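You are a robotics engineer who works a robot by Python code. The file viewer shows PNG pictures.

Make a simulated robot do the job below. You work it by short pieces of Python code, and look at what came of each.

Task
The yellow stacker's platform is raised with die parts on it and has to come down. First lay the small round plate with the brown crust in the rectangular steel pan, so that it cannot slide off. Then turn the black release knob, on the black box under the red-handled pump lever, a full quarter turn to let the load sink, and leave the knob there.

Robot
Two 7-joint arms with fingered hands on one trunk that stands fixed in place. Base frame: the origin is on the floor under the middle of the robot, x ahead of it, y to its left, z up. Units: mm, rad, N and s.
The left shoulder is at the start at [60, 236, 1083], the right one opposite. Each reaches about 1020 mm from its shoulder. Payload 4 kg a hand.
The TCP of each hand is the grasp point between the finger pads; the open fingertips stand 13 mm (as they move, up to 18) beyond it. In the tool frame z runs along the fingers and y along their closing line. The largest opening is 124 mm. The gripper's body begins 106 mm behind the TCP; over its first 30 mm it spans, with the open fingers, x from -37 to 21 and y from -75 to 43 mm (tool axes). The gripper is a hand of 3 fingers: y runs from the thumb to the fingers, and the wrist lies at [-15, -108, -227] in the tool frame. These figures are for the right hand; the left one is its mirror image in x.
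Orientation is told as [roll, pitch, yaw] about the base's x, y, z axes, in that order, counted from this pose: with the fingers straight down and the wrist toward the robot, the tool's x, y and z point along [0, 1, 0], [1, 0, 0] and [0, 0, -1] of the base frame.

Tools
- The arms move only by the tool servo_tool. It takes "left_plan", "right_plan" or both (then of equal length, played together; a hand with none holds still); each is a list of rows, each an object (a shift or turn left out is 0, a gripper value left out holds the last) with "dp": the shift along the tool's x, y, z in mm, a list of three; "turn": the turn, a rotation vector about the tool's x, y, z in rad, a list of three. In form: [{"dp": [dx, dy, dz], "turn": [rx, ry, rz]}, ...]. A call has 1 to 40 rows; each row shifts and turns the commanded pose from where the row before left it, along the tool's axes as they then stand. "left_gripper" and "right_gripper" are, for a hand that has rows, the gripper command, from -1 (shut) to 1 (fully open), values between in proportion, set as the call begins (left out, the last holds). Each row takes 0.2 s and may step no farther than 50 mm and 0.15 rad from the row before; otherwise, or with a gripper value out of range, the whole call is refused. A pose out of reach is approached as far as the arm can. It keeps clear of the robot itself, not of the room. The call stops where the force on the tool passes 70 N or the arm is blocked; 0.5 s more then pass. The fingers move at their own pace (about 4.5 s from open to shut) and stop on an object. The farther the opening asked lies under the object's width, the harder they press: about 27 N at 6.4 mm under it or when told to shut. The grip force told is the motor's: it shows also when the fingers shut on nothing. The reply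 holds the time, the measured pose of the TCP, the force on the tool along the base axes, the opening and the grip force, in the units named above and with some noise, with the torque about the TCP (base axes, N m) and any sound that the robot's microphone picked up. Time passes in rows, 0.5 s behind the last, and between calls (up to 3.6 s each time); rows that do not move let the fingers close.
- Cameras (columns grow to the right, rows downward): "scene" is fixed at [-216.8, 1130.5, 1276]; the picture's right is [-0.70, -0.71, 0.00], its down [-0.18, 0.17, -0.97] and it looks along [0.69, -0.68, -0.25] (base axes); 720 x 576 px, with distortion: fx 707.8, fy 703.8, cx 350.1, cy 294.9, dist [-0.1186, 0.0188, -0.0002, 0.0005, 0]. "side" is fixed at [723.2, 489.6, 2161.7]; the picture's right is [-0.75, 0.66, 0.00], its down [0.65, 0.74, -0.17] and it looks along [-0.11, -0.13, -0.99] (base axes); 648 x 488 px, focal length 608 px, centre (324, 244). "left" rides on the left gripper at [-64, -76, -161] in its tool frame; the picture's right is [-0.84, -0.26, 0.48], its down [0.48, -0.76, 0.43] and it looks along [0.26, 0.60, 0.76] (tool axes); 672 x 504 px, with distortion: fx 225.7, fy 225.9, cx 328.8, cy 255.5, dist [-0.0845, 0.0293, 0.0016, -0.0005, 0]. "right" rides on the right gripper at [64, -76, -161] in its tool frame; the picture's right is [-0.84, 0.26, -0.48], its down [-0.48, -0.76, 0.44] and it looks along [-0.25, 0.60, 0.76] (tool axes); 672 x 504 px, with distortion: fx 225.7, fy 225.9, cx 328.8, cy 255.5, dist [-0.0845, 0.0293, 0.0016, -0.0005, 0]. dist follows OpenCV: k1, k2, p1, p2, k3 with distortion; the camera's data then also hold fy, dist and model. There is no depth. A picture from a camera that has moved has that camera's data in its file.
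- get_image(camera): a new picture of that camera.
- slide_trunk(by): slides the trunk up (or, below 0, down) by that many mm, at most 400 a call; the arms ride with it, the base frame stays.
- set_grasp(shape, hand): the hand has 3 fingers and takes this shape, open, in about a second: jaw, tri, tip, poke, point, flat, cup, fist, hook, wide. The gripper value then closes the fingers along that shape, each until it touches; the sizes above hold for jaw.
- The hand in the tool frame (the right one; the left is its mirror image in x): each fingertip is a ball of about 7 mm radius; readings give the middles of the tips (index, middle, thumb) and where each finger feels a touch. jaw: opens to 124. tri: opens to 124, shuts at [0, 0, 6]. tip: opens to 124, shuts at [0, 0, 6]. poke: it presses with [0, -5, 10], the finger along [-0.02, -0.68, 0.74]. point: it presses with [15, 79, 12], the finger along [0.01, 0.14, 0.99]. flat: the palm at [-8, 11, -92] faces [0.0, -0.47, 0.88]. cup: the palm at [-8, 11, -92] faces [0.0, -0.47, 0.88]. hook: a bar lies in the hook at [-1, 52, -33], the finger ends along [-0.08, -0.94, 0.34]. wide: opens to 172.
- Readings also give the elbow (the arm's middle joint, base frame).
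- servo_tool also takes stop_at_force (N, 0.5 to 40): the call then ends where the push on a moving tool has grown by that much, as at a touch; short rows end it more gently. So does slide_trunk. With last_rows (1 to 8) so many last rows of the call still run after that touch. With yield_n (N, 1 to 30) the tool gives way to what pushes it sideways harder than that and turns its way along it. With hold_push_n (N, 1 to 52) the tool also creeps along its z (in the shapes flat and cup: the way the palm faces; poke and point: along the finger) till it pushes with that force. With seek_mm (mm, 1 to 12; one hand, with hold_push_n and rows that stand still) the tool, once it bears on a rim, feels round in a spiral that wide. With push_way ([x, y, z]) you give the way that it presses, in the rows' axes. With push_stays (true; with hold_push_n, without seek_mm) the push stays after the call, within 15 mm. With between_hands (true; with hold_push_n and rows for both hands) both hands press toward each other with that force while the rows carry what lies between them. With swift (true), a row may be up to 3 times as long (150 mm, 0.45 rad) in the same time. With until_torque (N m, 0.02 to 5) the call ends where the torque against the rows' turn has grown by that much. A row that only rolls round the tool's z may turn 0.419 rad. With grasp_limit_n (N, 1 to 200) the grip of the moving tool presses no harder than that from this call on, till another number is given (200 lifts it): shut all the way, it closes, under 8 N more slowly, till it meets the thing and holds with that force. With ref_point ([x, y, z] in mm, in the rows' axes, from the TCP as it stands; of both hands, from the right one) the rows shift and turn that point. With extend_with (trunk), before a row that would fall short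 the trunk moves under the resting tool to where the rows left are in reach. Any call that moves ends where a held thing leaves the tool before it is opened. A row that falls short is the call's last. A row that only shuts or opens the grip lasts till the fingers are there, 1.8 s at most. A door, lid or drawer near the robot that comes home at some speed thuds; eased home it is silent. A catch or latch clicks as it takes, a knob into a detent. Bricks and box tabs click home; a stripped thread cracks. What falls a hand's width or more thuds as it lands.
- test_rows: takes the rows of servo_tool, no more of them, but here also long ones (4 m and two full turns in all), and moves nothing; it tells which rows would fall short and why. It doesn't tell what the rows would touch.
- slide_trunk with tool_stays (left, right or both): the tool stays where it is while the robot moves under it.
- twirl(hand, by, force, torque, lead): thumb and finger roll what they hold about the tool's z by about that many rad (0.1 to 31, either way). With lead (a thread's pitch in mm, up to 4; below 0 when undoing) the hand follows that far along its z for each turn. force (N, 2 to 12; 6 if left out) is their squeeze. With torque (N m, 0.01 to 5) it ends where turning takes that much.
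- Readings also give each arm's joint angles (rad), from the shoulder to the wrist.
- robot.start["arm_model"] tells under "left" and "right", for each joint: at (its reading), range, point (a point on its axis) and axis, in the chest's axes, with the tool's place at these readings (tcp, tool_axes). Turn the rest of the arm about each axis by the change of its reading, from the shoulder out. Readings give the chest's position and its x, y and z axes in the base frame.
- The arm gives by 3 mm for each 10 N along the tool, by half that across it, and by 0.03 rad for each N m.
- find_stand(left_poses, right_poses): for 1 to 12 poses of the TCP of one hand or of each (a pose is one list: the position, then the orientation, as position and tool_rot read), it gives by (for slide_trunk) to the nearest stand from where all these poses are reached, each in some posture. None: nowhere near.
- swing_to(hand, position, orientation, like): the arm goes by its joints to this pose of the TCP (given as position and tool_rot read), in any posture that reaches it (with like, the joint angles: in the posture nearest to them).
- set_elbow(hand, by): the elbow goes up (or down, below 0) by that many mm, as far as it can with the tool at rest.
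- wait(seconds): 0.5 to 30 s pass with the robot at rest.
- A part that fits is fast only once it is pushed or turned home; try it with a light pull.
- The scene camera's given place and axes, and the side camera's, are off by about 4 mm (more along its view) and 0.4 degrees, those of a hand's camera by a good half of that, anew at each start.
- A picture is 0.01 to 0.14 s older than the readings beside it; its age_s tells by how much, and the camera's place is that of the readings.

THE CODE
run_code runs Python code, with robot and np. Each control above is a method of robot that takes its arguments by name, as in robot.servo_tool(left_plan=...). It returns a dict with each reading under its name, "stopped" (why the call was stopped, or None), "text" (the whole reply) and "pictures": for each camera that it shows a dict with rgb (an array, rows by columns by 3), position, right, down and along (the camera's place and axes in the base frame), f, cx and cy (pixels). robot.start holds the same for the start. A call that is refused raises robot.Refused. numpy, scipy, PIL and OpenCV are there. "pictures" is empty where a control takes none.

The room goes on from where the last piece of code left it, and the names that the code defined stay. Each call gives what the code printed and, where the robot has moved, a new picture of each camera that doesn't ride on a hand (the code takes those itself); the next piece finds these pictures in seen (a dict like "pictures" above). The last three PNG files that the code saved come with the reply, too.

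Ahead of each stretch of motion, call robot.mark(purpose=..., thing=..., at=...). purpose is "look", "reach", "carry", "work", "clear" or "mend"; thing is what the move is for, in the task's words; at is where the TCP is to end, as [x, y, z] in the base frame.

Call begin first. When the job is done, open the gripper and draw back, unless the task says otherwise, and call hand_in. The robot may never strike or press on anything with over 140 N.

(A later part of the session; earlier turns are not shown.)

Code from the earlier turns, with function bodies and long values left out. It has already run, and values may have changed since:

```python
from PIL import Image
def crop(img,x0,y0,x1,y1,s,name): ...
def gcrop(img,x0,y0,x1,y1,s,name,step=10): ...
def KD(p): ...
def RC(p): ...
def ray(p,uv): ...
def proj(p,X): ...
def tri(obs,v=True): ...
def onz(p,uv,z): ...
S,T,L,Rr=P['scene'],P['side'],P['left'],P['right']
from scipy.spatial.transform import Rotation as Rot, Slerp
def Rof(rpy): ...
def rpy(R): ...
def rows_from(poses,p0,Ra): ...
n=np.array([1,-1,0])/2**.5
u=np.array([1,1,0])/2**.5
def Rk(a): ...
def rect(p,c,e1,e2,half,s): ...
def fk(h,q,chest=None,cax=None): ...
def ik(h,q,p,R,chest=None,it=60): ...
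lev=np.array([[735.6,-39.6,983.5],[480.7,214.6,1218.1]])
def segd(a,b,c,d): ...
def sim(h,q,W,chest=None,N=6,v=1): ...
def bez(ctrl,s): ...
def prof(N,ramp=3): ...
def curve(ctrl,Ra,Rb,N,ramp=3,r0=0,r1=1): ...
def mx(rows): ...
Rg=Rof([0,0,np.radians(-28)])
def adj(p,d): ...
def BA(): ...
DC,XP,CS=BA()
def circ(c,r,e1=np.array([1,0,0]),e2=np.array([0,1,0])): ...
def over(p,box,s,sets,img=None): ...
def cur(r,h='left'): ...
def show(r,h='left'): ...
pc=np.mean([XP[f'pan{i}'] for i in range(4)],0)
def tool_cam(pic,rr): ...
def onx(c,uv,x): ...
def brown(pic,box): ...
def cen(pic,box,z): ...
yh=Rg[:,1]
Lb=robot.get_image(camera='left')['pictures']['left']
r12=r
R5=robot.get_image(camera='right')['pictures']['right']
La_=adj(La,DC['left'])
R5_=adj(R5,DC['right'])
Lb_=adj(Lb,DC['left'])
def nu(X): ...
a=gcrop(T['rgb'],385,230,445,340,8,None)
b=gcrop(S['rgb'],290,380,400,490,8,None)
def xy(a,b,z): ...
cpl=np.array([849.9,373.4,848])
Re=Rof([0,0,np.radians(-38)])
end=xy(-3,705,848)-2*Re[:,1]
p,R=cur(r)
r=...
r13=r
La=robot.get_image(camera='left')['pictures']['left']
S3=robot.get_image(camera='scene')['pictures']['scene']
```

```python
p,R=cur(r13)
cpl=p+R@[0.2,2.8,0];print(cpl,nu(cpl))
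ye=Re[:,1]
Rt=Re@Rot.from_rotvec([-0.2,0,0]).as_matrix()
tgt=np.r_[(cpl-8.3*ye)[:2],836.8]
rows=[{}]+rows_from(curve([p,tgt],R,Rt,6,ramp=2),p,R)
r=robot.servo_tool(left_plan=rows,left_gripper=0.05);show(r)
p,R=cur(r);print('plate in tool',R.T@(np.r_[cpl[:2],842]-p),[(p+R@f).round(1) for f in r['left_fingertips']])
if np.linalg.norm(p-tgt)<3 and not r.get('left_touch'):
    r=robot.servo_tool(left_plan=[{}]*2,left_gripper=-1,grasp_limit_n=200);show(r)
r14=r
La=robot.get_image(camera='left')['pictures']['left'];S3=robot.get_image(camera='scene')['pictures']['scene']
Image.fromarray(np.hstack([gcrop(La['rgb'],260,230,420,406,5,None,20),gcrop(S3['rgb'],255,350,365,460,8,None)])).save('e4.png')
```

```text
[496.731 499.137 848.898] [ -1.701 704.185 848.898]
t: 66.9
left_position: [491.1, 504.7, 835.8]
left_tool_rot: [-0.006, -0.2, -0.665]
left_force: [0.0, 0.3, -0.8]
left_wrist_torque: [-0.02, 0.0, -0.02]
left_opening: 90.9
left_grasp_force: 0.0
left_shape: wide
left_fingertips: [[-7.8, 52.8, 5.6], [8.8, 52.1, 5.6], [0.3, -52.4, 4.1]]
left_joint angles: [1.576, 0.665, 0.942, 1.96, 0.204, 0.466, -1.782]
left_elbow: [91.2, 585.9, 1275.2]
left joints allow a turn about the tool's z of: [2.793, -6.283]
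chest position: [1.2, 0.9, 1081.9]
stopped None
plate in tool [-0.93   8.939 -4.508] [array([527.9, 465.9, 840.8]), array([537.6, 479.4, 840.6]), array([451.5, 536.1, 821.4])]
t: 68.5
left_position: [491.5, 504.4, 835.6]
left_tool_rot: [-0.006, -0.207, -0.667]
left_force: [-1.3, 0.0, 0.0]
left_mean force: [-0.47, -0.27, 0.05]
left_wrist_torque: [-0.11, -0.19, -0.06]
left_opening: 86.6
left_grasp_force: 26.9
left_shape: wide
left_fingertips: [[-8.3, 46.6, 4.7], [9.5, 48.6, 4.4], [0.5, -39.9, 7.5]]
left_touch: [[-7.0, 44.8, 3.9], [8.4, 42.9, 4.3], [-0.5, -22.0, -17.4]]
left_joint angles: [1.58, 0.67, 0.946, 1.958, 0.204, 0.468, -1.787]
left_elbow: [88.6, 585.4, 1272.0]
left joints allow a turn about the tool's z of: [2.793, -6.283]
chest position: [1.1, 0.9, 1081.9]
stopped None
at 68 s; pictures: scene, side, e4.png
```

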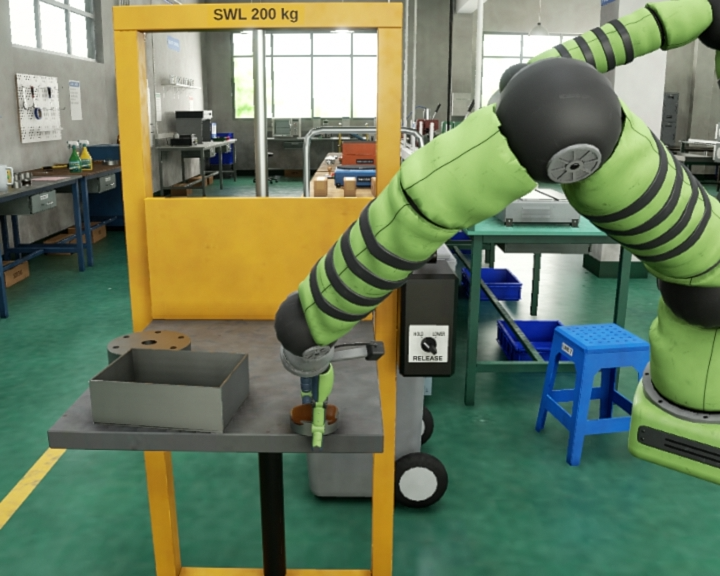

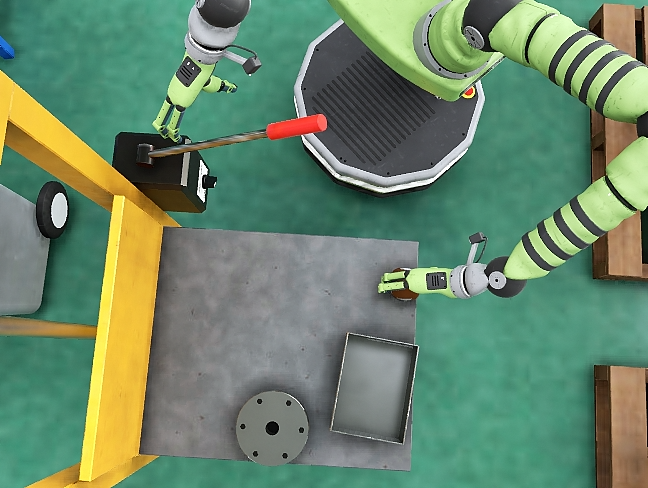

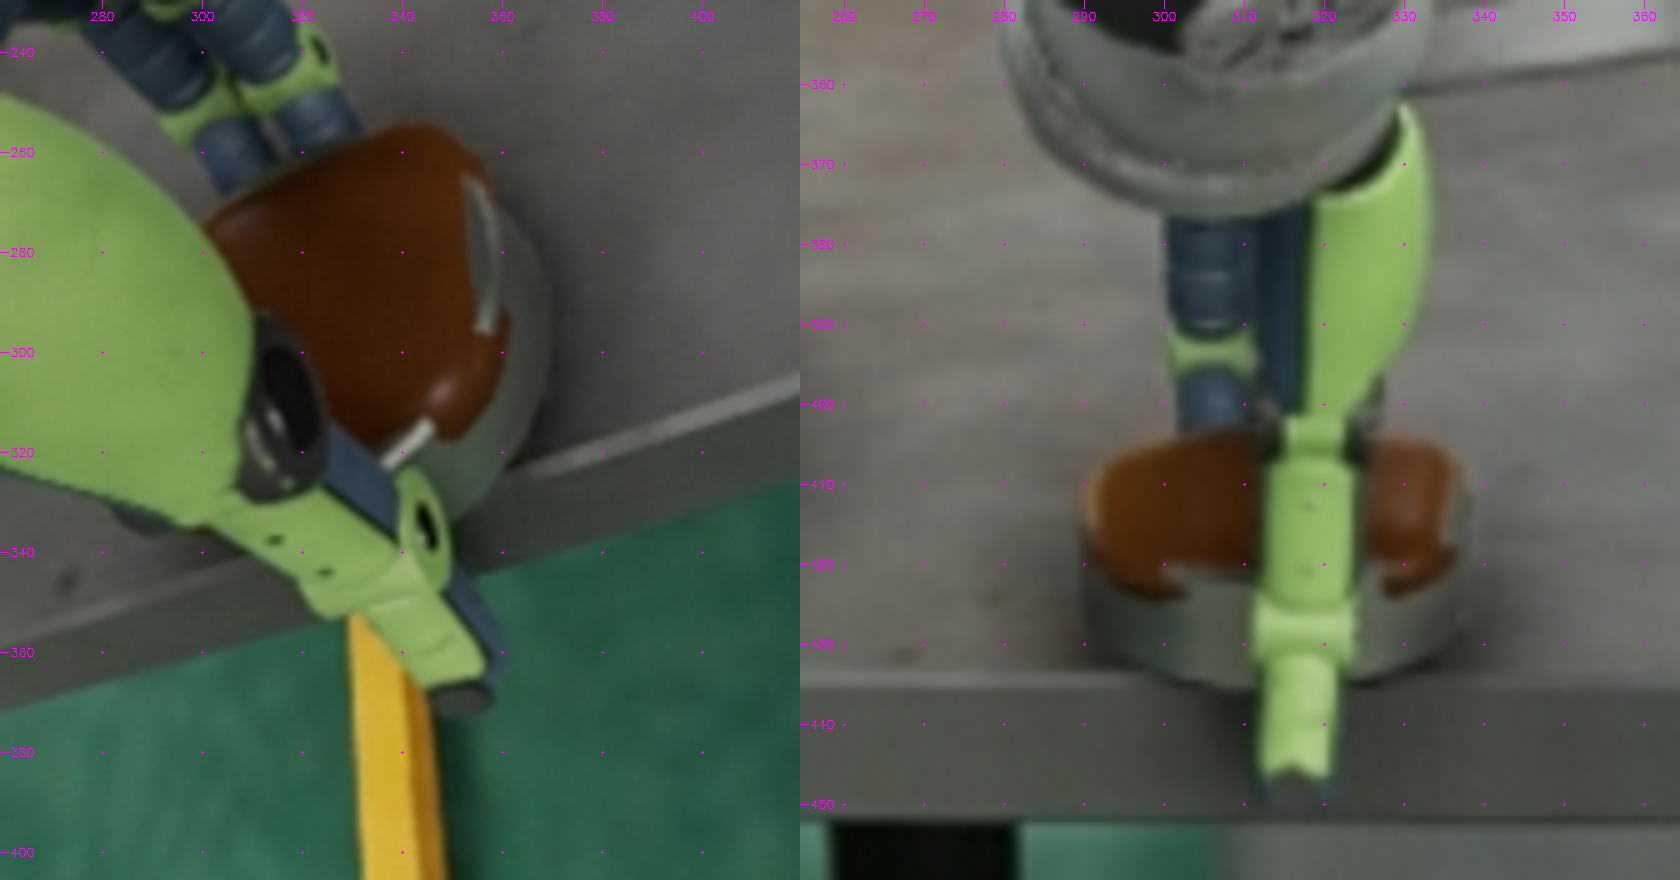

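```python
Rp=Rof([0,0.015,np.radians(8)])
put=np.r_[(pc-12*Rp[:,1])[:2],848]
robot.mark(purpose='carry',thing='small round plate with the brown crust',at=put.tolist())
p,R=cur(r14)
r=robot.servo_tool(left_plan=rows_from(curve([p,p+[0,0,11]],R,R,4,ramp=2),p,R)+[{}]*3);show(r);r15=r
La=robot.get_image(camera='left')['pictures']['left'];S3=robot.get_image(camera='scene')['pictures']['scene']
Image.fromarray(np.hstack([gcrop(La['rgb'],260,230,420,406,5,None,20),gcrop(S3['rgb'],255,350,365,460,8,None)])).save('e5.png')
```

```text
t: 70.1
left_position: [491.2, 504.3, 845.8]
left_tool_rot: [-0.008, -0.2, -0.666]
left_force: [-1.0, -0.4, -5.5]
left_mean force: [0.11, -0.15, -5.41]
left_wrist_torque: [0.02, 0.03, -0.01]
left_opening: 85.8
left_grasp_force: 27.3
left_shape: wide
left_fingertips: [[-8.3, 46.6, 4.7], [10.4, 47.4, 6.4], [-0.1, -40.2, 8.2]]
left_touch: [[-7.3, 42.8, 4.7], [8.5, 43.0, 4.6], [-2.2, -23.0, -16.7]]
left_joint angles: [1.581, 0.642, 0.955, 1.962, 0.211, 0.48, -1.773]
left_elbow: [88.3, 584.5, 1280.6]
left joints allow a turn about the tool's z of: [2.793, -6.283]
chest position: [2.7, 2.3, 1081.6]
stopped None
at 70 s; pictures: scene, side, e5.png
```

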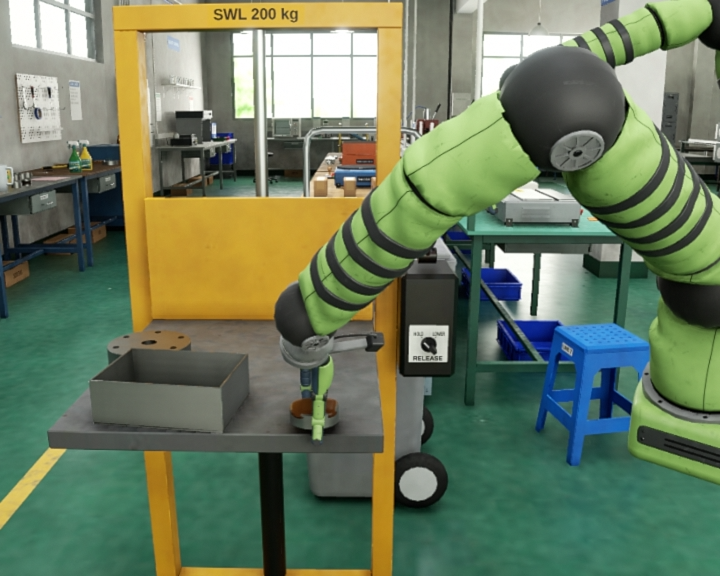

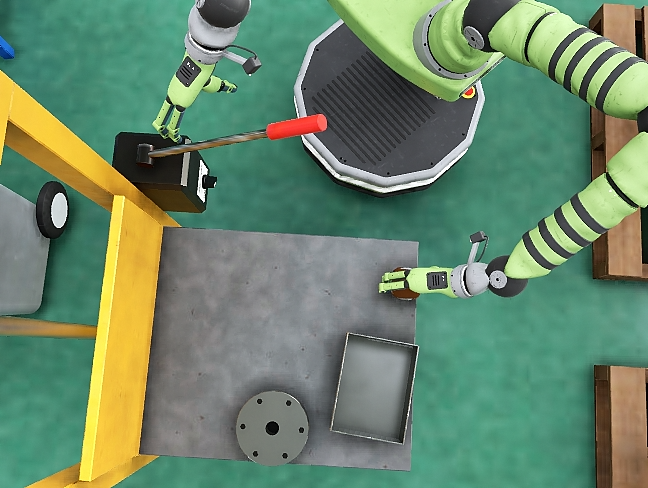

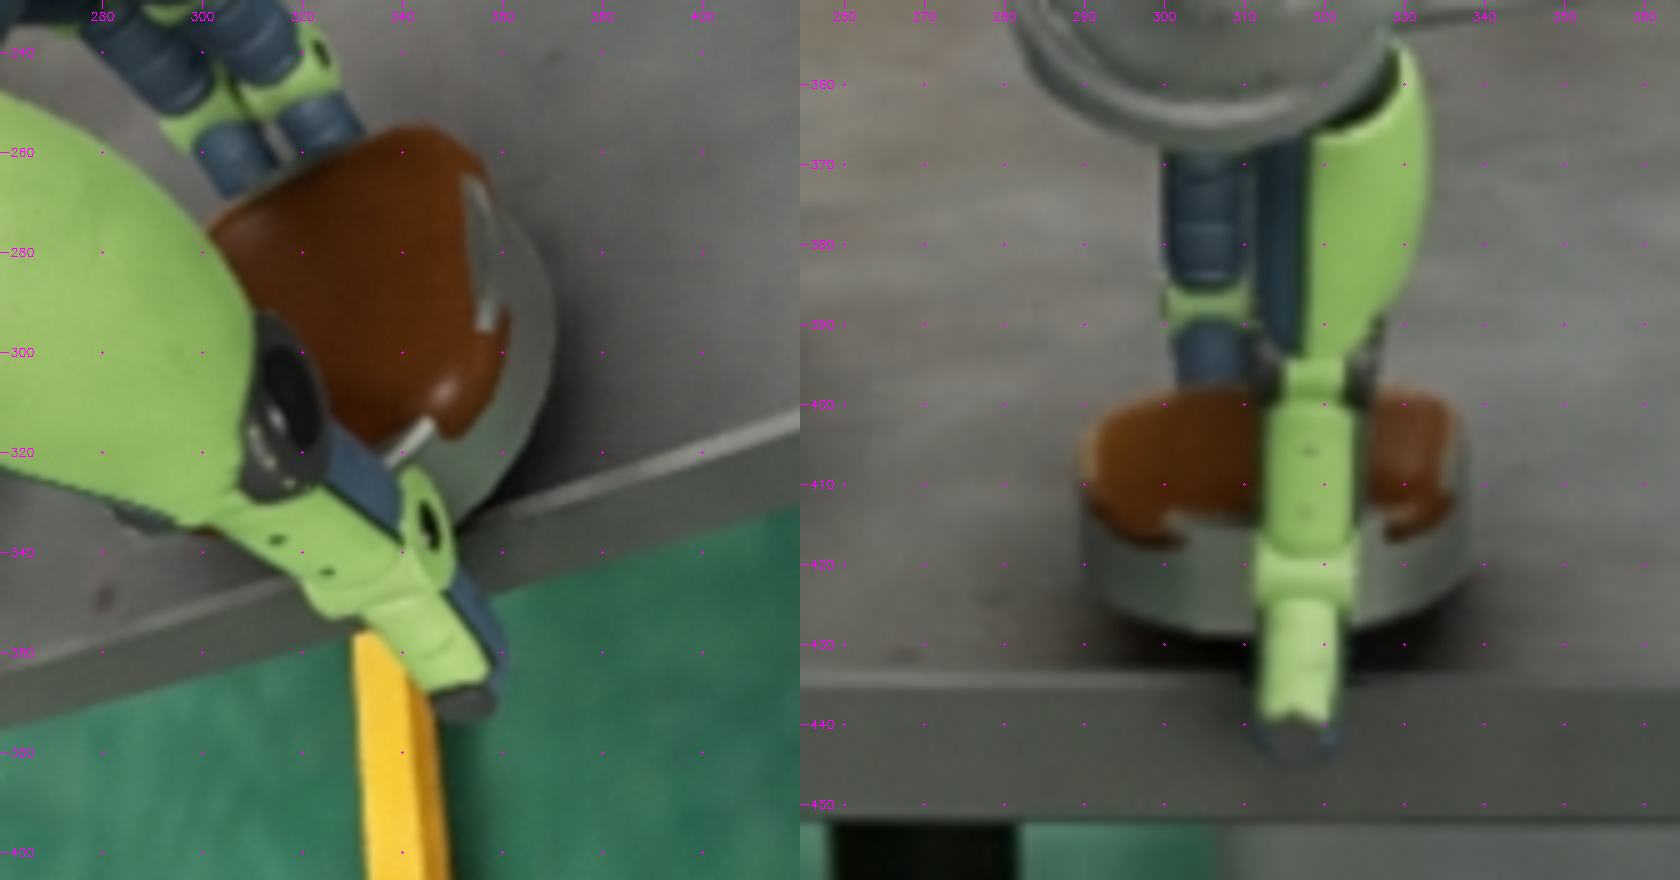

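```python
p,R=cur(r15)
top=put+[0,0,11]
C=curve([p,p+[0,0,110]+15*n,p+[0,0,150]+70*n+20*u,top+[0,0,150]-10*u,top+[0,0,130],top],R,Rp,19,ramp=4,r0=.08,r1=.85)
p14,R14=cur(r14);cc=p14+10.3*ye
body=np.vstack([(circ([cc[0],cc[1],z],38)-p14)@R14 for z in(832,852)]+[[[0,-42,15],[0,-50,8],[0,-38,-15],[18,80,-45],[-18,80,-45],[18,72,-14],[-18,72,-14]]])
rim=np.vstack([np.linspace(XP[f'pan{i}'],XP[f'pan{(i+1)%4}'],50)-[0,0,dz] for i in range(4) for dz in range(0,70,10)])
cl=[np.linalg.norm((q+body@Q.T)[:,None]-rim[None],axis=2).min() for q,Q in C]
print([(nu(q).round().tolist(),round(c)) for (q,Q),c in zip(C,cl)])
rows=rows_from(C,p,R);t=robot.test_rows(left_plan=rows)['text'];print(t,mx(rows))
if t.startswith('every') and min(cl)>20:
    r=robot.servo_tool(left_plan=rows);show(r);r16=r
    La=robot.get_image(camera='left')['pictures']['left']
    gcrop(La['rgb'],200,150,560,500,3,'e6.png',50)
```

```text
[([-9.0, 704.0, 850.0], 88), ([-7.0, 704.0, 861.0], 87), ([-3.0, 705.0, 878.0], 86), ([3.0, 708.0, 901.0], 81), ([12.0, 716.0, 924.0], 74), ([21.0, 730.0, 945.0], 68), ([30.0, 748.0, 961.0], 65), ([37.0, 770.0, 973.0], 65), ([42.0, 794.0, 981.0], 70), ([46.0, 820.0, 984.0], 73), ([49.0, 845.0, 984.0], 66), ([51.0, 870.0, 978.0], 61), ([52.0, 892.0, 963.0], 56), ([52.0, 905.0, 941.0], 46), ([52.0, 912.0, 916.0], 37), ([52.0, 914.0, 892.0], 28), ([51.0, 914.0, 875.0], 28), ([51.0, 914.0, 864.0], 24), ([51.0, 914.0, 859.0], 23)]
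every row is in reach
left fingertips at the last pose, as now bent (base frame): [[730.0, 610.0, 855.0], [727.0, 628.0, 854.0], [641.0, 605.0, 853.0]] (np.float64(25.973552025114397), np.float64(0.07025266387472126))
t: 74.3
left_position: [681.3, 611.7, 859.9]
left_tool_rot: [0.003, 0.013, 0.136]
left_force: [0.0, 0.0, -4.6]
left_wrist_torque: [-0.01, 0.04, 0.0]
left_opening: 85.1
left_grasp_force: 27.1
left_shape: wide
left_fingertips: [[-8.9, 46.2, 6.3], [9.5, 47.4, 5.8], [-0.2, -43.3, 6.7]]
left_touch: [[-7.0, 42.3, 4.6], [8.2, 41.6, 4.6], [-2.6, -23.3, -17.7]]
left_joint angles: [0.688, 0.677, 0.141, 1.417, -0.136, 0.297, -0.476]
left_elbow: [278.6, 494.0, 1290.9]
left joints allow a turn about the tool's z of: [1.396, -2.443]
chest position: [2.3, 1.8, 1083.2]
stopped None
at 74 s; pictures: scene, side, e6.png
```

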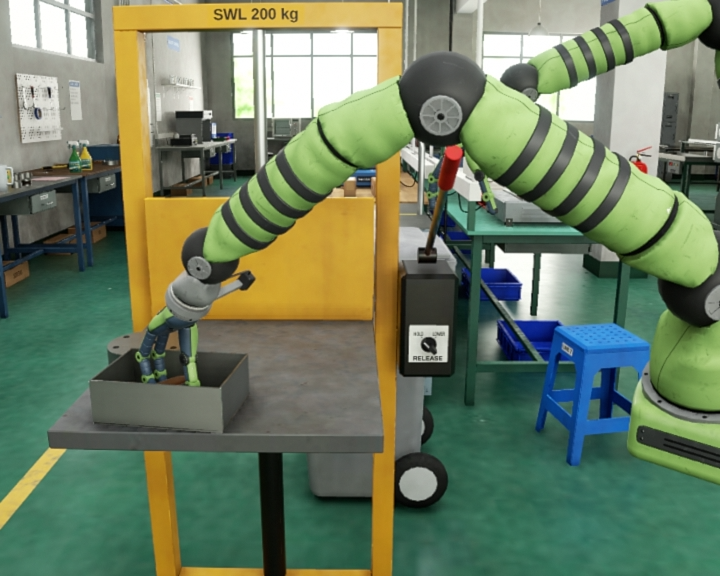

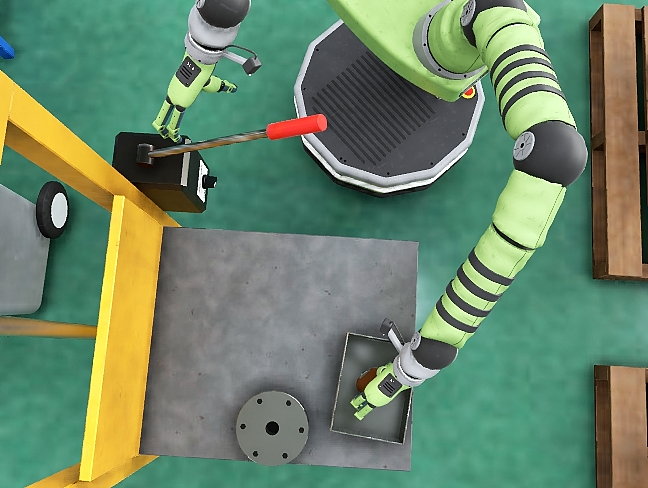

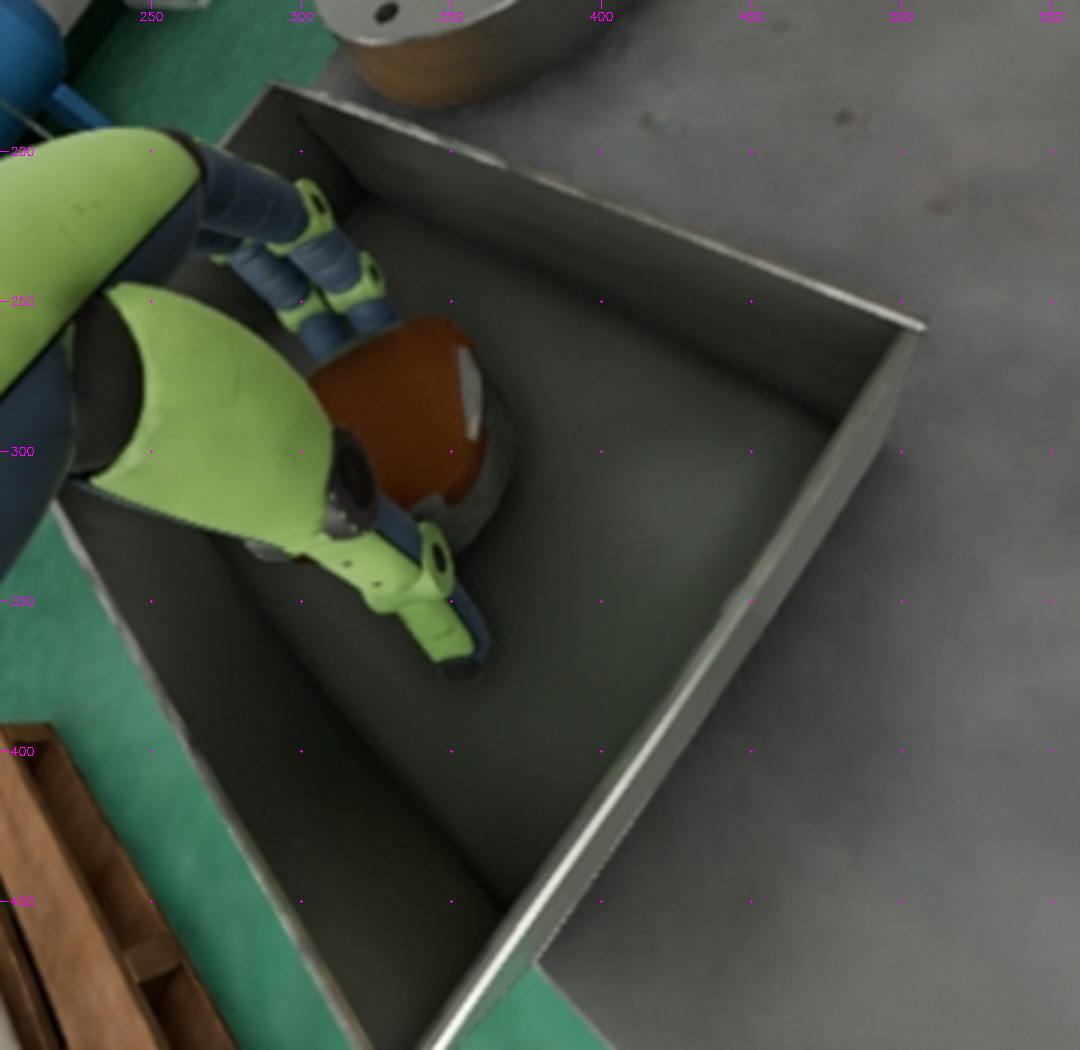

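```python
r=robot.servo_tool(left_plan=[{'dp':[0,0,d]} for d in (3,3,2,1.5,1.5,1.5,1.5,1.5,1.5)],stop_at_force=2.5);show(r)
if r['stopped'] and r['left_position'][2]<851:
    r=robot.servo_tool(left_plan=[{}]*2,grasp_limit_n=3);show(r)
r17=r
La=robot.get_image(camera='left')['pictures']['left']
gcrop(La['rgb'],240,200,440,420,4,'e7.png',50)
```

```text
t: 76.3
left_position: [682.5, 611.7, 849.3]
left_tool_rot: [0.002, 0.009, 0.139]
left_force: [0.0, -0.2, -4.3]
left_wrist_torque: [0.0, 0.0, -0.02]
left_opening: 85.4
left_grasp_force: 27.3
left_shape: wide
left_fingertips: [[-7.9, 45.5, 5.9], [9.5, 47.4, 5.8], [-0.2, -43.3, 6.7]]
left_touch: [[-6.1, 42.7, 5.6], [9.6, 42.1, 4.6], [-2.4, -22.8, -17.9]]
left_joint angles: [0.696, 0.695, 0.147, 1.419, -0.136, 0.278, -0.483]
left_elbow: [280.8, 495.3, 1286.4]
left joints allow a turn about the tool's z of: [1.396, -2.443]
chest position: [2.1, 1.6, 1083.1]
stopped in row 8 (left hand): the force on the tool changed by as much as was asked; the commanded pose now lies on the row's line, as far along as the tool got
stopped stopped in row 8 (left hand): the force on the tool changed by as much as was asked; the commanded pose now lies on the row's line, as far along as the tool got
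t: 77.2
left_position: [681.7, 611.4, 849.3]
left_tool_rot: [0.002, 0.009, 0.139]
left_force: [0.5, 0.4, -4.4]
left_mean force: [0.2, -0.13, -3.41]
left_wrist_torque: [-0.02, 0.01, -0.02]
left_opening: 80.3
left_grasp_force: 4.4
left_shape: wide
left_fingertips: [[-8.0, 47.0, 5.0], [9.5, 47.4, 5.8], [1.1, -47.1, 6.2]]
left_touch: [[-6.0, 43.0, 3.8], [7.9, 42.3, 5.3], [-1.2, -22.5, -17.7]]
left_joint angles: [0.695, 0.693, 0.145, 1.421, -0.138, 0.276, -0.482]
left_elbow: [280.5, 501.7, 1286.0]
left joints allow a turn about the tool's z of: [1.396, -2.443]
chest position: [2.2, 1.7, 1083.1]
stopped None
at 77 s; pictures: scene, side, e7.png
```

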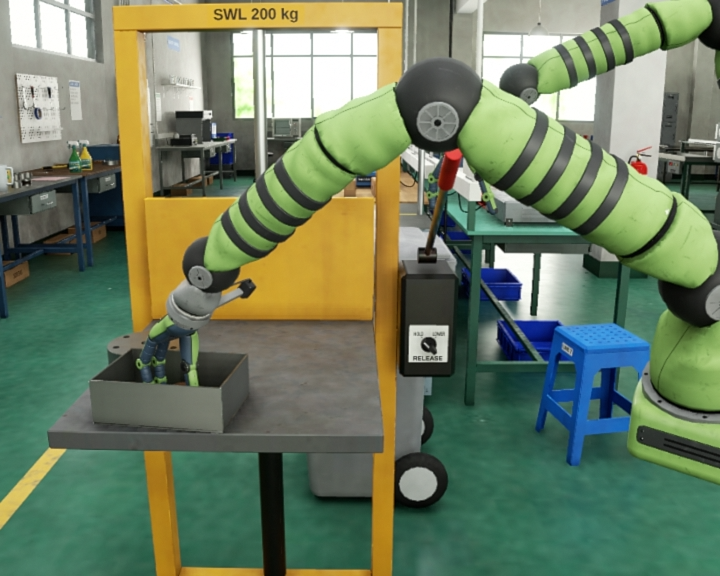

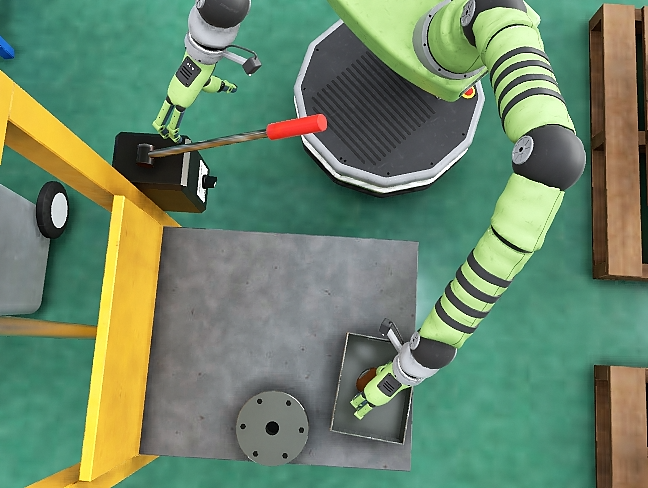

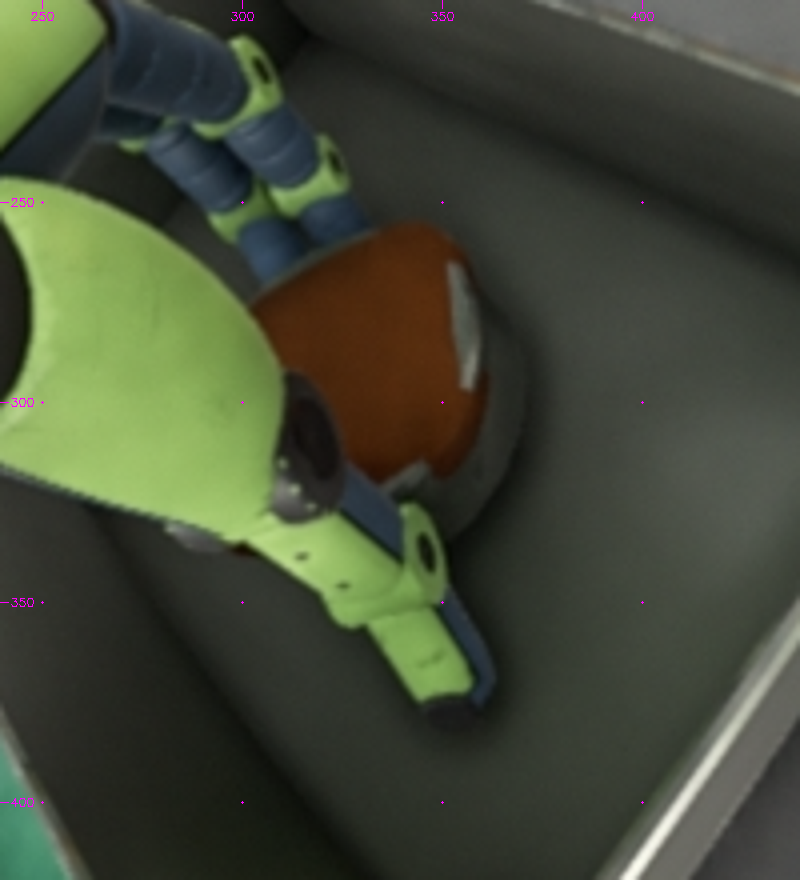

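```python
robot.mark(purpose='clear',thing='small round plate with the brown crust',at=[682,611,960])
r=robot.servo_tool(left_plan=[{'dp':[0,0,.5]}]*2,left_gripper=0.07);show(r);r18=r
La=robot.get_image(camera='left')['pictures']['left']
gcrop(La['rgb'],240,200,440,420,4,'e8.png',50)
# how well does the model predict the arm's posture?
q=sim('left',r12['left_joint angles'],[(xy(160,765,848),Rof([0,0,-.57])),cur(r13)],N=10);print(r13['left_joint angles'])
q=sim('left',r15['left_joint angles'],C,N=2,v=0);print(q,r16['left_joint angles'])
```

```text
t: 78.5
left_position: [681.8, 611.3, 847.5]
left_tool_rot: [0.002, 0.009, 0.139]
left_force: [-0.4, -0.1, -0.3]
left_wrist_torque: [0.01, -0.01, 0.02]
left_opening: 92.6
left_grasp_force: 0.0
left_shape: wide
left_fingertips: [[-8.1, 53.0, 4.9], [9.5, 53.4, 5.1], [0.2, -54.0, 3.6]]
left_joint angles: [0.695, 0.696, 0.145, 1.417, -0.138, 0.276, -0.483]
left_elbow: [279.7, 501.5, 1285.7]
left joints allow a turn about the tool's z of: [1.396, -2.443]
chest position: [1.9, 1.5, 1083.2]
stopped None
[654. 428. 848.] q [ 0.75  0.67  0.42  1.66  0.03  0.39 -1.17] err 0.000 elbow [ 271.  499. 1296.] wrist [ 572.  499. 1075.] lever 218
[494. 501. 849.] q [ 1.3   0.51  0.7   1.95  0.12  0.45 -1.57] err 0.000 elbow [ 143.  542. 1325.] wrist [ 419.  578. 1076.] lever 307
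[1.314, 0.508, 0.724, 1.958, 0.105, 0.449, -1.552]
[ 0.683  0.696  0.136  1.395 -0.135  0.307 -0.475] [0.688, 0.677, 0.141, 1.417, -0.136, 0.297, -0.476]
at 79 s; pictures: scene, side, e8.png
```

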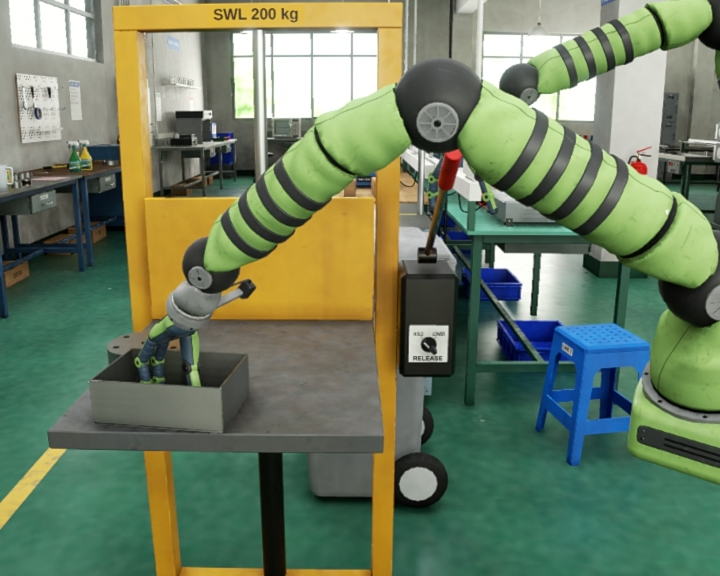

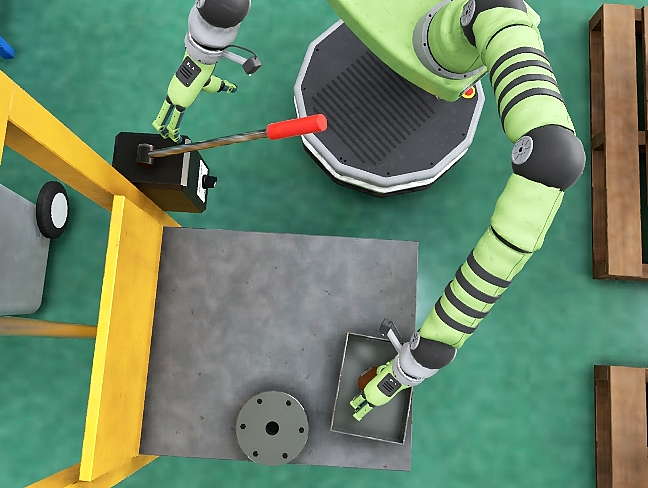

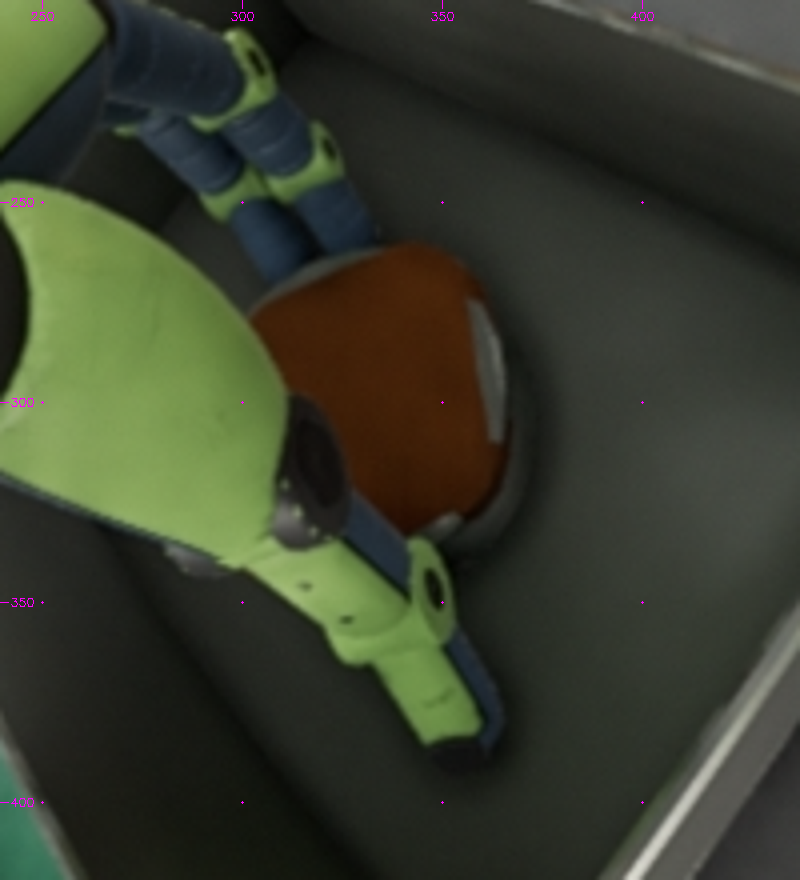

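```python
ez=np.array([0,0,1.])
K0=np.mean([XP[f'l{i}'] for i in range(4)],0);print(K0,nu(K0))
def wing(K,a,hl=17,ht=5,h=30,hb=9):
    w=np.cos(np.radians(a))*ez-np.sin(np.radians(a))*u; t=np.cross(n,w)
    cs=[K+sa*hl*w+sb*ht*t for sa,sb in((1,1),(1,-1),(-1,-1),(-1,1))]
    out=[np.linspace(cs[i],cs[(i+1)%4],10)-h*n for i in range(4)]+[np.linspace(c-hb*n,c-h*n,8) for c in cs]
    return out+[circ(K,16,u,ez),circ(K-hb*n,16,u,ez)]
sets=wing(K0,-45)
a=over(CS['S'],(400,318,460,368),10,sets);b=over(CS['T'],(175,157,235,207),10,sets);c=over(CS['L'],(535,135,595,185),10,sets);d=over(CS['R'],(235,287,295,337),10,sets)
Image.fromarray(np.vstack([np.hstack([a,b]),np.hstack([c,d])])).save('f1.png')
BOX={'plat':([-30,607,803],[560,1097,832]),'pan':([-26,818,832],[143,1030,902]),'box':([471,432,728],[620,550,965]),'mast':([525,550,0],[620,606,1500]),'leg':([-40,545,0],[620,610,130])}
def spheres(h,q,chest):
    t,Q,pts,_=fk(h,q,chest);s=1 if h=='left' else -1
    out=[(X,65,'upper') for X in np.linspace(pts[1],pts[3],8)]+[(pts[3],78,'elbow')]+[(X,rr,'fore') for X,rr in zip(np.linspace(pts[4],pts[5],8),np.linspace(62,50,8))]
    for v,rr,nm in(([15,-66,-171],52,'flange'),([8,-25,-125],35,'palm'),([8,10,-100],32,'palm'),([0,30,-75],28,'palm'),([0,55,-40],25,'fing'),([-68,-80,-170],28,'cam'),([0,-25,-60],18,'thumb')):
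        out.append((t+Q@(np.array(v)*[s,1,1]),rr,nm))
    return out
def clear(h,q,chest):
    res={}
    for X,rr,nm in spheres(h,q,chest):
        Y=nu(X);ds={k:np.linalg.norm(np.maximum(0,np.maximum(np.array(lo)-Y,Y-np.array(hi))))-rr for k,(lo,hi) in BOX.items()}
        ds['lever']=np.linalg.norm(np.linspace(*lev,30)-X,axis=1).min()-rr-16
        for k,v in ds.items():
            if k not in res or v<res[k][0]:res[k]=(round(v),nm)
    return res
def run(h,q,C,chest,v=True):
    best={};me=0
    for w,Q in C:
        q,e=ik(h,q,w,Q,chest);me=max(me,e)
        for k,x in clear(h,q,chest).items():
            if k not in best or x[0]<best[k][0]:best[k]=x
    if v:print('q',q.round(2),'err %.4f'%me,'elbow',nu(fk(h,q,chest)[2][3]).round(),best)
    return q
def kp(a,back=0): Q=Rk(a); return K0-(24+back)*n-3*Q[:,1],Q
ch=r18['chest position'];p,R=cur(r18)
pk,Qk=kp(-45,45)
C1=curve([p,p+[0,0,170],p+[0,0,200],xy(330,600,1040),xy(330,490,850),pk],R,Qk,26,ramp=3,r0=.13,r1=.9)
q=run('left',r18['left_joint angles'],C1[:5],ch);q=run('left',q,C1[5:],ch)
q=run('left',q,[kp(-45)],ch);q=run('left',q,[kp(a) for a in range(-45,56,5)],ch);q=run('left',q,[kp(55,b) for b in range(0,100,10)],ch)
print([nu(c[0]).round().tolist() for c in C1])
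rows=rows_from(C1+[kp(-45),kp(0),kp(55),kp(55,100)],p,R);print(mx(rows[:26]),robot.test_rows(left_plan=rows)['text'])
```

```text
[680.261  13.418 801.247] [471.53  490.505 801.247]
q [ 0.63  0.54  0.13  1.4  -0.1   0.46 -0.39] err 0.0001 elbow [-154.  516. 1338.] {'plat': (37, 'fing'), 'pan': (-25, 'fing'), 'box': (465, 'cam'), 'mast': (472, 'cam'), 'leg': (815, 'fing'), 'lever': (254, 'upper')}
q [ 1.05  1.73  0.99  2.21 -0.09 -1.07  0.43] err 0.0001 elbow [-162.  560.  894.] {'plat': (8, 'fing'), 'pan': (93, 'fing'), 'box': (83, 'fing'), 'mast': (139, 'fing'), 'leg': (610, 'fing'), 'lever': (120, 'cam')}
q [ 0.95  1.77  1.03  2.11 -0.06 -1.07  0.42] err 0.0000 elbow [-117.  560.  891.] {'plat': (25, 'fore'), 'pan': (196, 'elbow'), 'box': (38, 'fing'), 'mast': (95, 'fing'), 'leg': (610, 'fing'), 'lever': (167, 'cam')}
q [ 0.7   1.67  0.56  1.71 -1.27 -1.47 -0.03] err 0.0000 elbow [-41. 571. 933.] {'plat': (-5, 'fore'), 'pan': (172, 'elbow'), 'box': (38, 'fing'), 'mast': (93, 'fing'), 'leg': (532, 'fore'), 'lever': (155, 'fing')}
q [ 0.84  1.58  0.46  1.89 -1.37 -1.54 -0.04] err 0.0000 elbow [-108.  586.  949.] {'plat': (-10, 'fore'), 'pan': (169, 'elbow'), 'box': (38, 'fing'), 'mast': (96, 'fing'), 'leg': (532, 'fore'), 'lever': (155, 'fing')}
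[[50.0, 914.0, 855.0], [50.0, 914.0, 872.0], [51.0, 913.0, 900.0], [54.0, 910.0, 931.0], [62.0, 900.0, 960.0], [76.0, 884.0, 982.0], [94.0, 862.0, 995.0], [113.0, 838.0, 1002.0], [132.0, 814.0, 1005.0], [152.0, 790.0, 1004.0], [171.0, 765.0, 1001.0], [189.0, 741.0, 997.0], [207.0, 716.0, 990.0], [225.0, 692.0, 982.0], [243.0, 668.0, 973.0], [260.0, 644.0, 962.0], [277.0, 621.0, 949.0], [293.0, 598.0, 935.0], [308.0, 576.0, 920.0], [324.0, 555.0, 903.0], [338.0, 535.0, 884.0], [353.0, 517.0, 863.0], [369.0, 502.0, 841.0], [384.0, 492.0, 820.0], [397.0, 489.0, 808.0], [403.0, 488.0, 803.0]]
(np.float64(31.16081095634082), np.float64(0.11195772802284953)) every row is in reach
left fingertips at the last pose, as now bent (base frame): [[614.0, 113.0, 848.0], [623.0, 123.0, 838.0], [574.0, 74.0, 756.0]]
at 79 s; pictures: scene, side, f1.png
```

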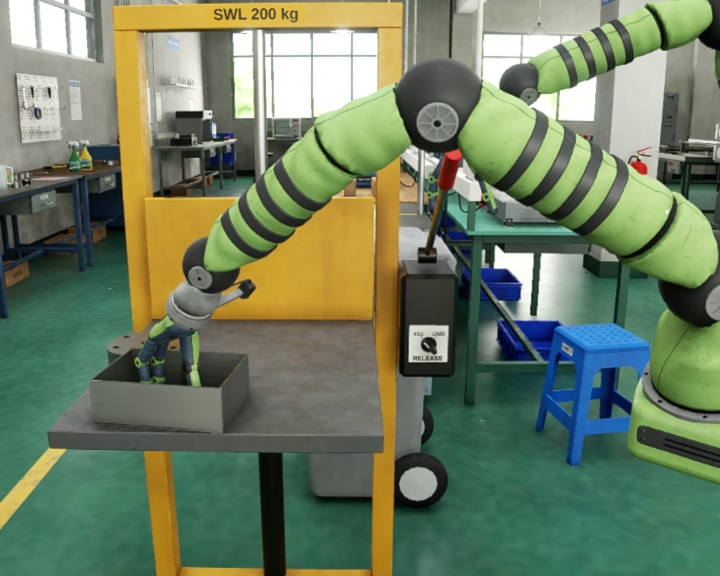

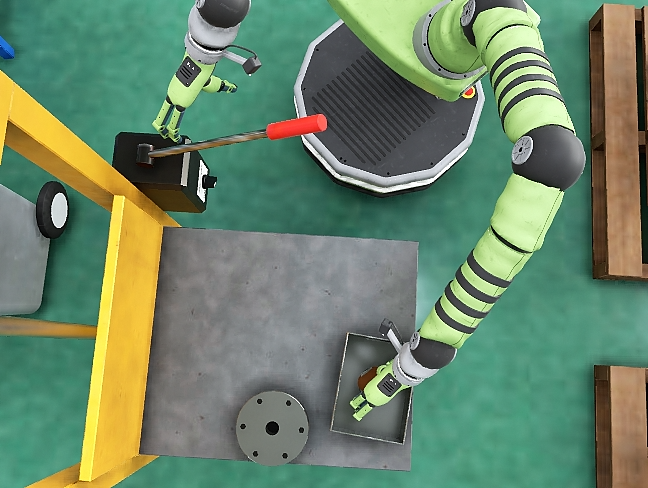

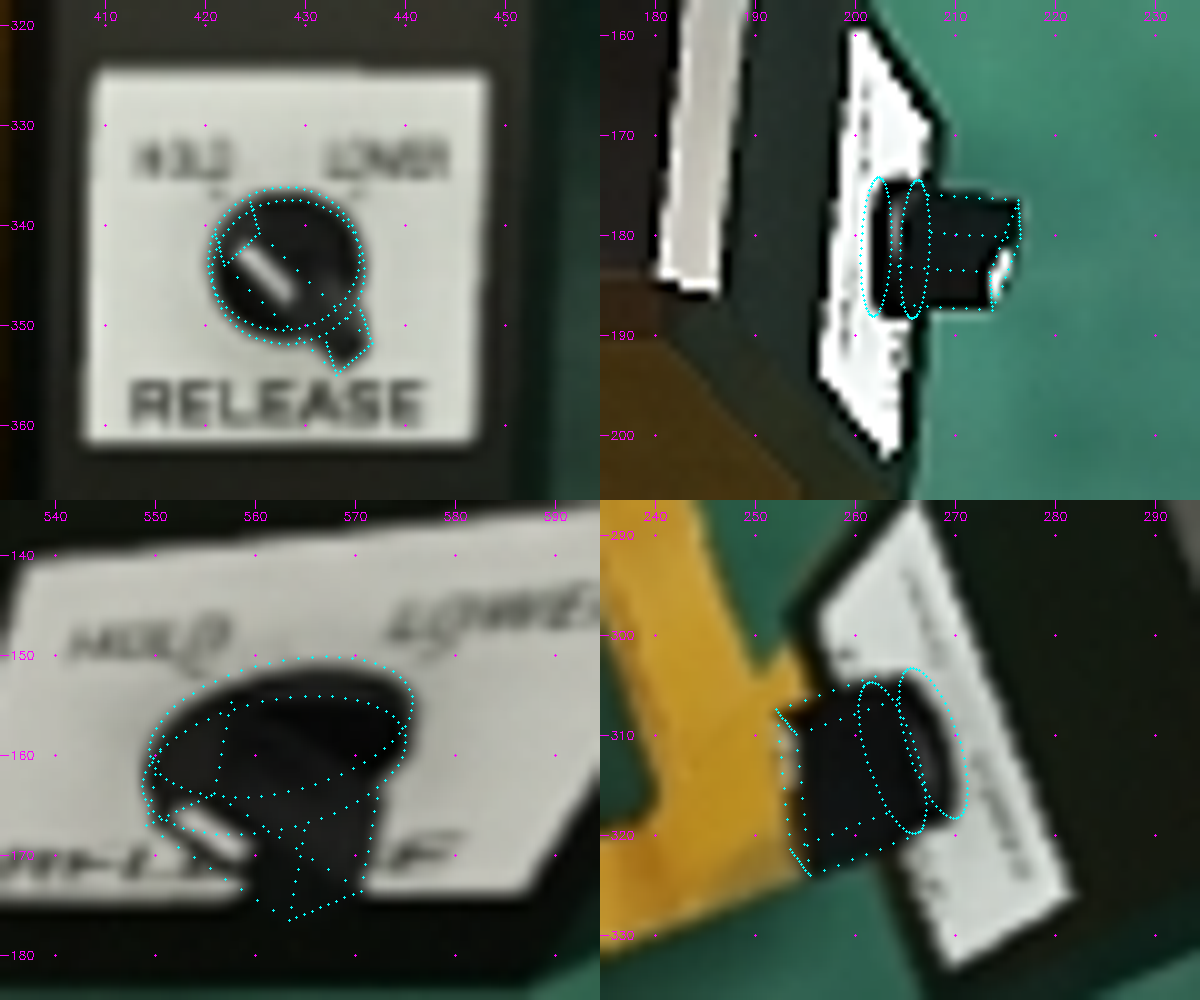

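```python
pr,RR=cur(r18,'right')
def kp(a,back=0,ty=0,tx=0):
    Q0=Rk(a);Q=Q0@Rot.from_rotvec([tx,ty,0]).as_matrix(); return K0-(24+back)*n-3*Q0[:,1],Q
for ty,tx in((0,0),(0.15,0),(-0.15,0)):
    print('right ty',ty,tx)
    pk,Qk=kp(-45,45,ty,tx)
    C2=curve([pr,xy(400,340,1080),xy(330,360,900),xy(340,480,810),pk],RR,Qk,18,ramp=3,r0=.15,r1=.95)
    q=run('right',r18['right_joint angles'],C2,ch)
    q=run('right',q,[kp(-45,0,ty,tx)],ch);q=run('right',q,[kp(a,0,ty,tx) for a in range(-45,66,5)],ch);q=run('right',q,[kp(55,b,ty,tx) for b in range(0,100,10)],ch)
    rows=rows_from(C2+[kp(-45,0,ty,tx),kp(0,0,ty,tx),kp(45,0,ty,tx),kp(65,0,ty,tx),kp(50,100,ty,tx)],pr,RR);print(mx(rows[:18]),robot.test_rows(right_plan=rows)['text'])
print([nu(c[0]).round().tolist() for c in C2])
for ty in(0.2,0.35):
    print('left ty',ty)
    pk,Qk=kp(-45,45,ty)
    C1=curve([p,p+[0,0,170],p+[0,0,200],xy(330,560,1040),xy(330,470,850),pk],R,Qk,26,ramp=3,r0=.13,r1=.9)
    q=run('left',r18['left_joint angles'],C1[:5],ch,False);q=run('left',q,C1[5:],ch)
    q=run('left',q,[kp(a,0,ty) for a in range(-45,66,5)],ch)
```

```text
right ty 0 0
q [-0.99  1.41 -0.32  1.65 -1.74  0.93  0.51] err 0.0000 elbow [ 159.  249. 1220.] {'plat': (64, 'fing'), 'pan': (320, 'palm'), 'box': (80, 'fing'), 'mast': (84, 'fing'), 'leg': (610, 'fing'), 'lever': (20, 'fing')}
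q [-0.94  1.4  -0.37  1.65 -1.82  0.88  0.54] err 0.0000 elbow [ 182.  251. 1220.] {'plat': (64, 'fing'), 'pan': (337, 'flange'), 'box': (38, 'fing'), 'mast': (95, 'fing'), 'leg': (610, 'fing'), 'lever': (100, 'fore')}
q [-0.83  1.83 -0.37  1.25 -1.92  1.92  2.32] err 0.0000 elbow [ 185.  273. 1045.] {'plat': (40, 'fing'), 'pan': (328, 'cam'), 'box': (38, 'fing'), 'mast': (93, 'fing'), 'leg': (538, 'cam'), 'lever': (100, 'fore')}
q [-0.97  1.82 -0.28  1.33 -1.88  1.93  2.14] err 0.0000 elbow [ 130.  268. 1063.] {'plat': (62, 'fing'), 'pan': (314, 'palm'), 'box': (38, 'fing'), 'mast': (96, 'fing'), 'leg': (538, 'cam'), 'lever': (155, 'fing')}
(np.float64(24.812107255494663), np.float64(0.16982012456075327)) every row is in reach
right fingertips at the last pose, as now bent (base frame): [[629.0, 132.0, 848.0], [620.0, 122.0, 858.0], [560.0, 67.0, 747.0]]
right ty 0.15 0
q [-0.94  1.37 -0.26  1.59 -1.61  0.92  0.41] err 0.0000 elbow [ 183.  247. 1230.] {'plat': (58, 'fing'), 'pan': (308, 'flange'), 'box': (78, 'fing'), 'mast': (84, 'fing'), 'leg': (614, 'fing'), 'lever': (20, 'fing')}
q [-0.88  1.36 -0.31  1.59 -1.67  0.86  0.42] err 0.0000 elbow [ 206.  248. 1230.] {'plat': (58, 'fing'), 'pan': (322, 'flange'), 'box': (38, 'fing'), 'mast': (93, 'fing'), 'leg': (614, 'fing'), 'lever': (84, 'fore')}
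q [-0.82  1.76 -0.35  1.41 -2.02  1.9   2.46] err 0.0000 elbow [ 192.  275. 1072.] {'plat': (39, 'fing'), 'pan': (322, 'flange'), 'box': (38, 'fing'), 'mast': (92, 'fing'), 'leg': (553, 'cam'), 'lever': (84, 'fore')}
q [-0.96  1.74 -0.25  1.48 -1.97  1.89  2.27] err 0.0000 elbow [ 139.  270. 1093.] {'plat': (68, 'fing'), 'pan': (323, 'palm'), 'box': (38, 'fing'), 'mast': (97, 'fing'), 'leg': (555, 'cam'), 'lever': (147, 'elbow')}
(np.float64(24.812107255494656), np.float64(0.15997072298891502)) every row is in reach
right fingertips at the last pose, as now bent (base frame): [[629.0, 133.0, 847.0], [622.0, 122.0, 858.0], [560.0, 67.0, 746.0]]
right ty -0.15 0
q [-1.04  1.46 -0.37  1.7  -1.88  0.96  0.61] err 0.0000 elbow [ 137.  250. 1206.] {'plat': (69, 'fing'), 'pan': (328, 'palm'), 'box': (82, 'fing'), 'mast': (84, 'fing'), 'leg': (606, 'fing'), 'lever': (19, 'fing')}
q [-0.99  1.45 -0.42  1.7  -1.96  0.92  0.65] err 0.0000 elbow [ 161.  254. 1205.] {'plat': (69, 'fing'), 'pan': (354, 'flange'), 'box': (38, 'fing'), 'mast': (95, 'fing'), 'leg': (606, 'fing'), 'lever': (117, 'fore')}
q [-0.81  1.92 -0.41  1.06 -1.85  1.97  2.15] err 0.0000 elbow [ 185.  269. 1011.] {'plat': (39, 'fing'), 'pan': (319, 'cam'), 'box': (38, 'fing'), 'mast': (92, 'fing'), 'leg': (519, 'fore'), 'lever': (117, 'fore')}
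q [-0.96  1.91 -0.32  1.15 -1.83  1.98  1.98] err 0.0000 elbow [ 129.  264. 1028.] {'plat': (57, 'fing'), 'pan': (306, 'palm'), 'box': (38, 'fing'), 'mast': (95, 'fing'), 'leg': (523, 'cam'), 'lever': (158, 'fing')}
(np.float64(24.812107255494663), np.float64(0.1798461180110543)) every row is in reach
right fingertips at the last pose, as now bent (base frame): [[630.0, 131.0, 848.0], [619.0, 123.0, 859.0], [560.0, 67.0, 747.0]]
[[412.0, 431.0, 1099.0], [410.0, 419.0, 1093.0], [404.0, 402.0, 1080.0], [396.0, 389.0, 1060.0], [388.0, 383.0, 1038.0], [380.0, 380.0, 1014.0], [373.0, 382.0, 991.0], [367.0, 386.0, 967.0], [362.0, 393.0, 943.0], [359.0, 401.0, 921.0], [356.0, 412.0, 898.0], [356.0, 424.0, 877.0], [357.0, 438.0, 856.0], [362.0, 453.0, 837.0], [371.0, 469.0, 820.0], [385.0, 482.0, 809.0], [397.0, 487.0, 804.0], [403.0, 488.0, 803.0]]
left ty 0.2
q [ 0.92  1.44  0.92  2.21  0.14 -0.93  0.5 ] err 0.0001 elbow [-139.  601. 1007.] {'plat': (20, 'fing'), 'pan': (92, 'fing'), 'box': (83, 'fing'), 'mast': (138, 'fing'), 'leg': (615, 'fing'), 'lever': (100, 'cam')}
q [ 0.4   1.54  0.3   1.77 -0.93 -1.8  -0.2 ] err 0.0000 elbow [  48.  563. 1010.] {'plat': (38, 'fore'), 'pan': (168, 'elbow'), 'box': (38, 'fing'), 'mast': (92, 'fing'), 'leg': (548, 'fore'), 'lever': (138, 'cam')}
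left ty 0.35
q [ 0.78  1.23  0.81  2.18  0.26 -0.77  0.58] err 0.0001 elbow [-108.  608. 1100.] {'plat': (20, 'fing'), 'pan': (92, 'fing'), 'box': (81, 'fing'), 'mast': (136, 'fing'), 'leg': (619, 'fing'), 'lever': (92, 'cam')}
q [ 0.2   1.5   0.17  1.83 -0.61 -1.99 -0.17] err 0.0003 elbow [ 108.  533. 1049.] {'plat': (38, 'fing'), 'pan': (211, 'fore'), 'box': (36, 'fing'), 'mast': (90, 'fing'), 'leg': (569, 'fore'), 'lever': (85, 'elbow')}
at 79 s; pictures: scene, side
```

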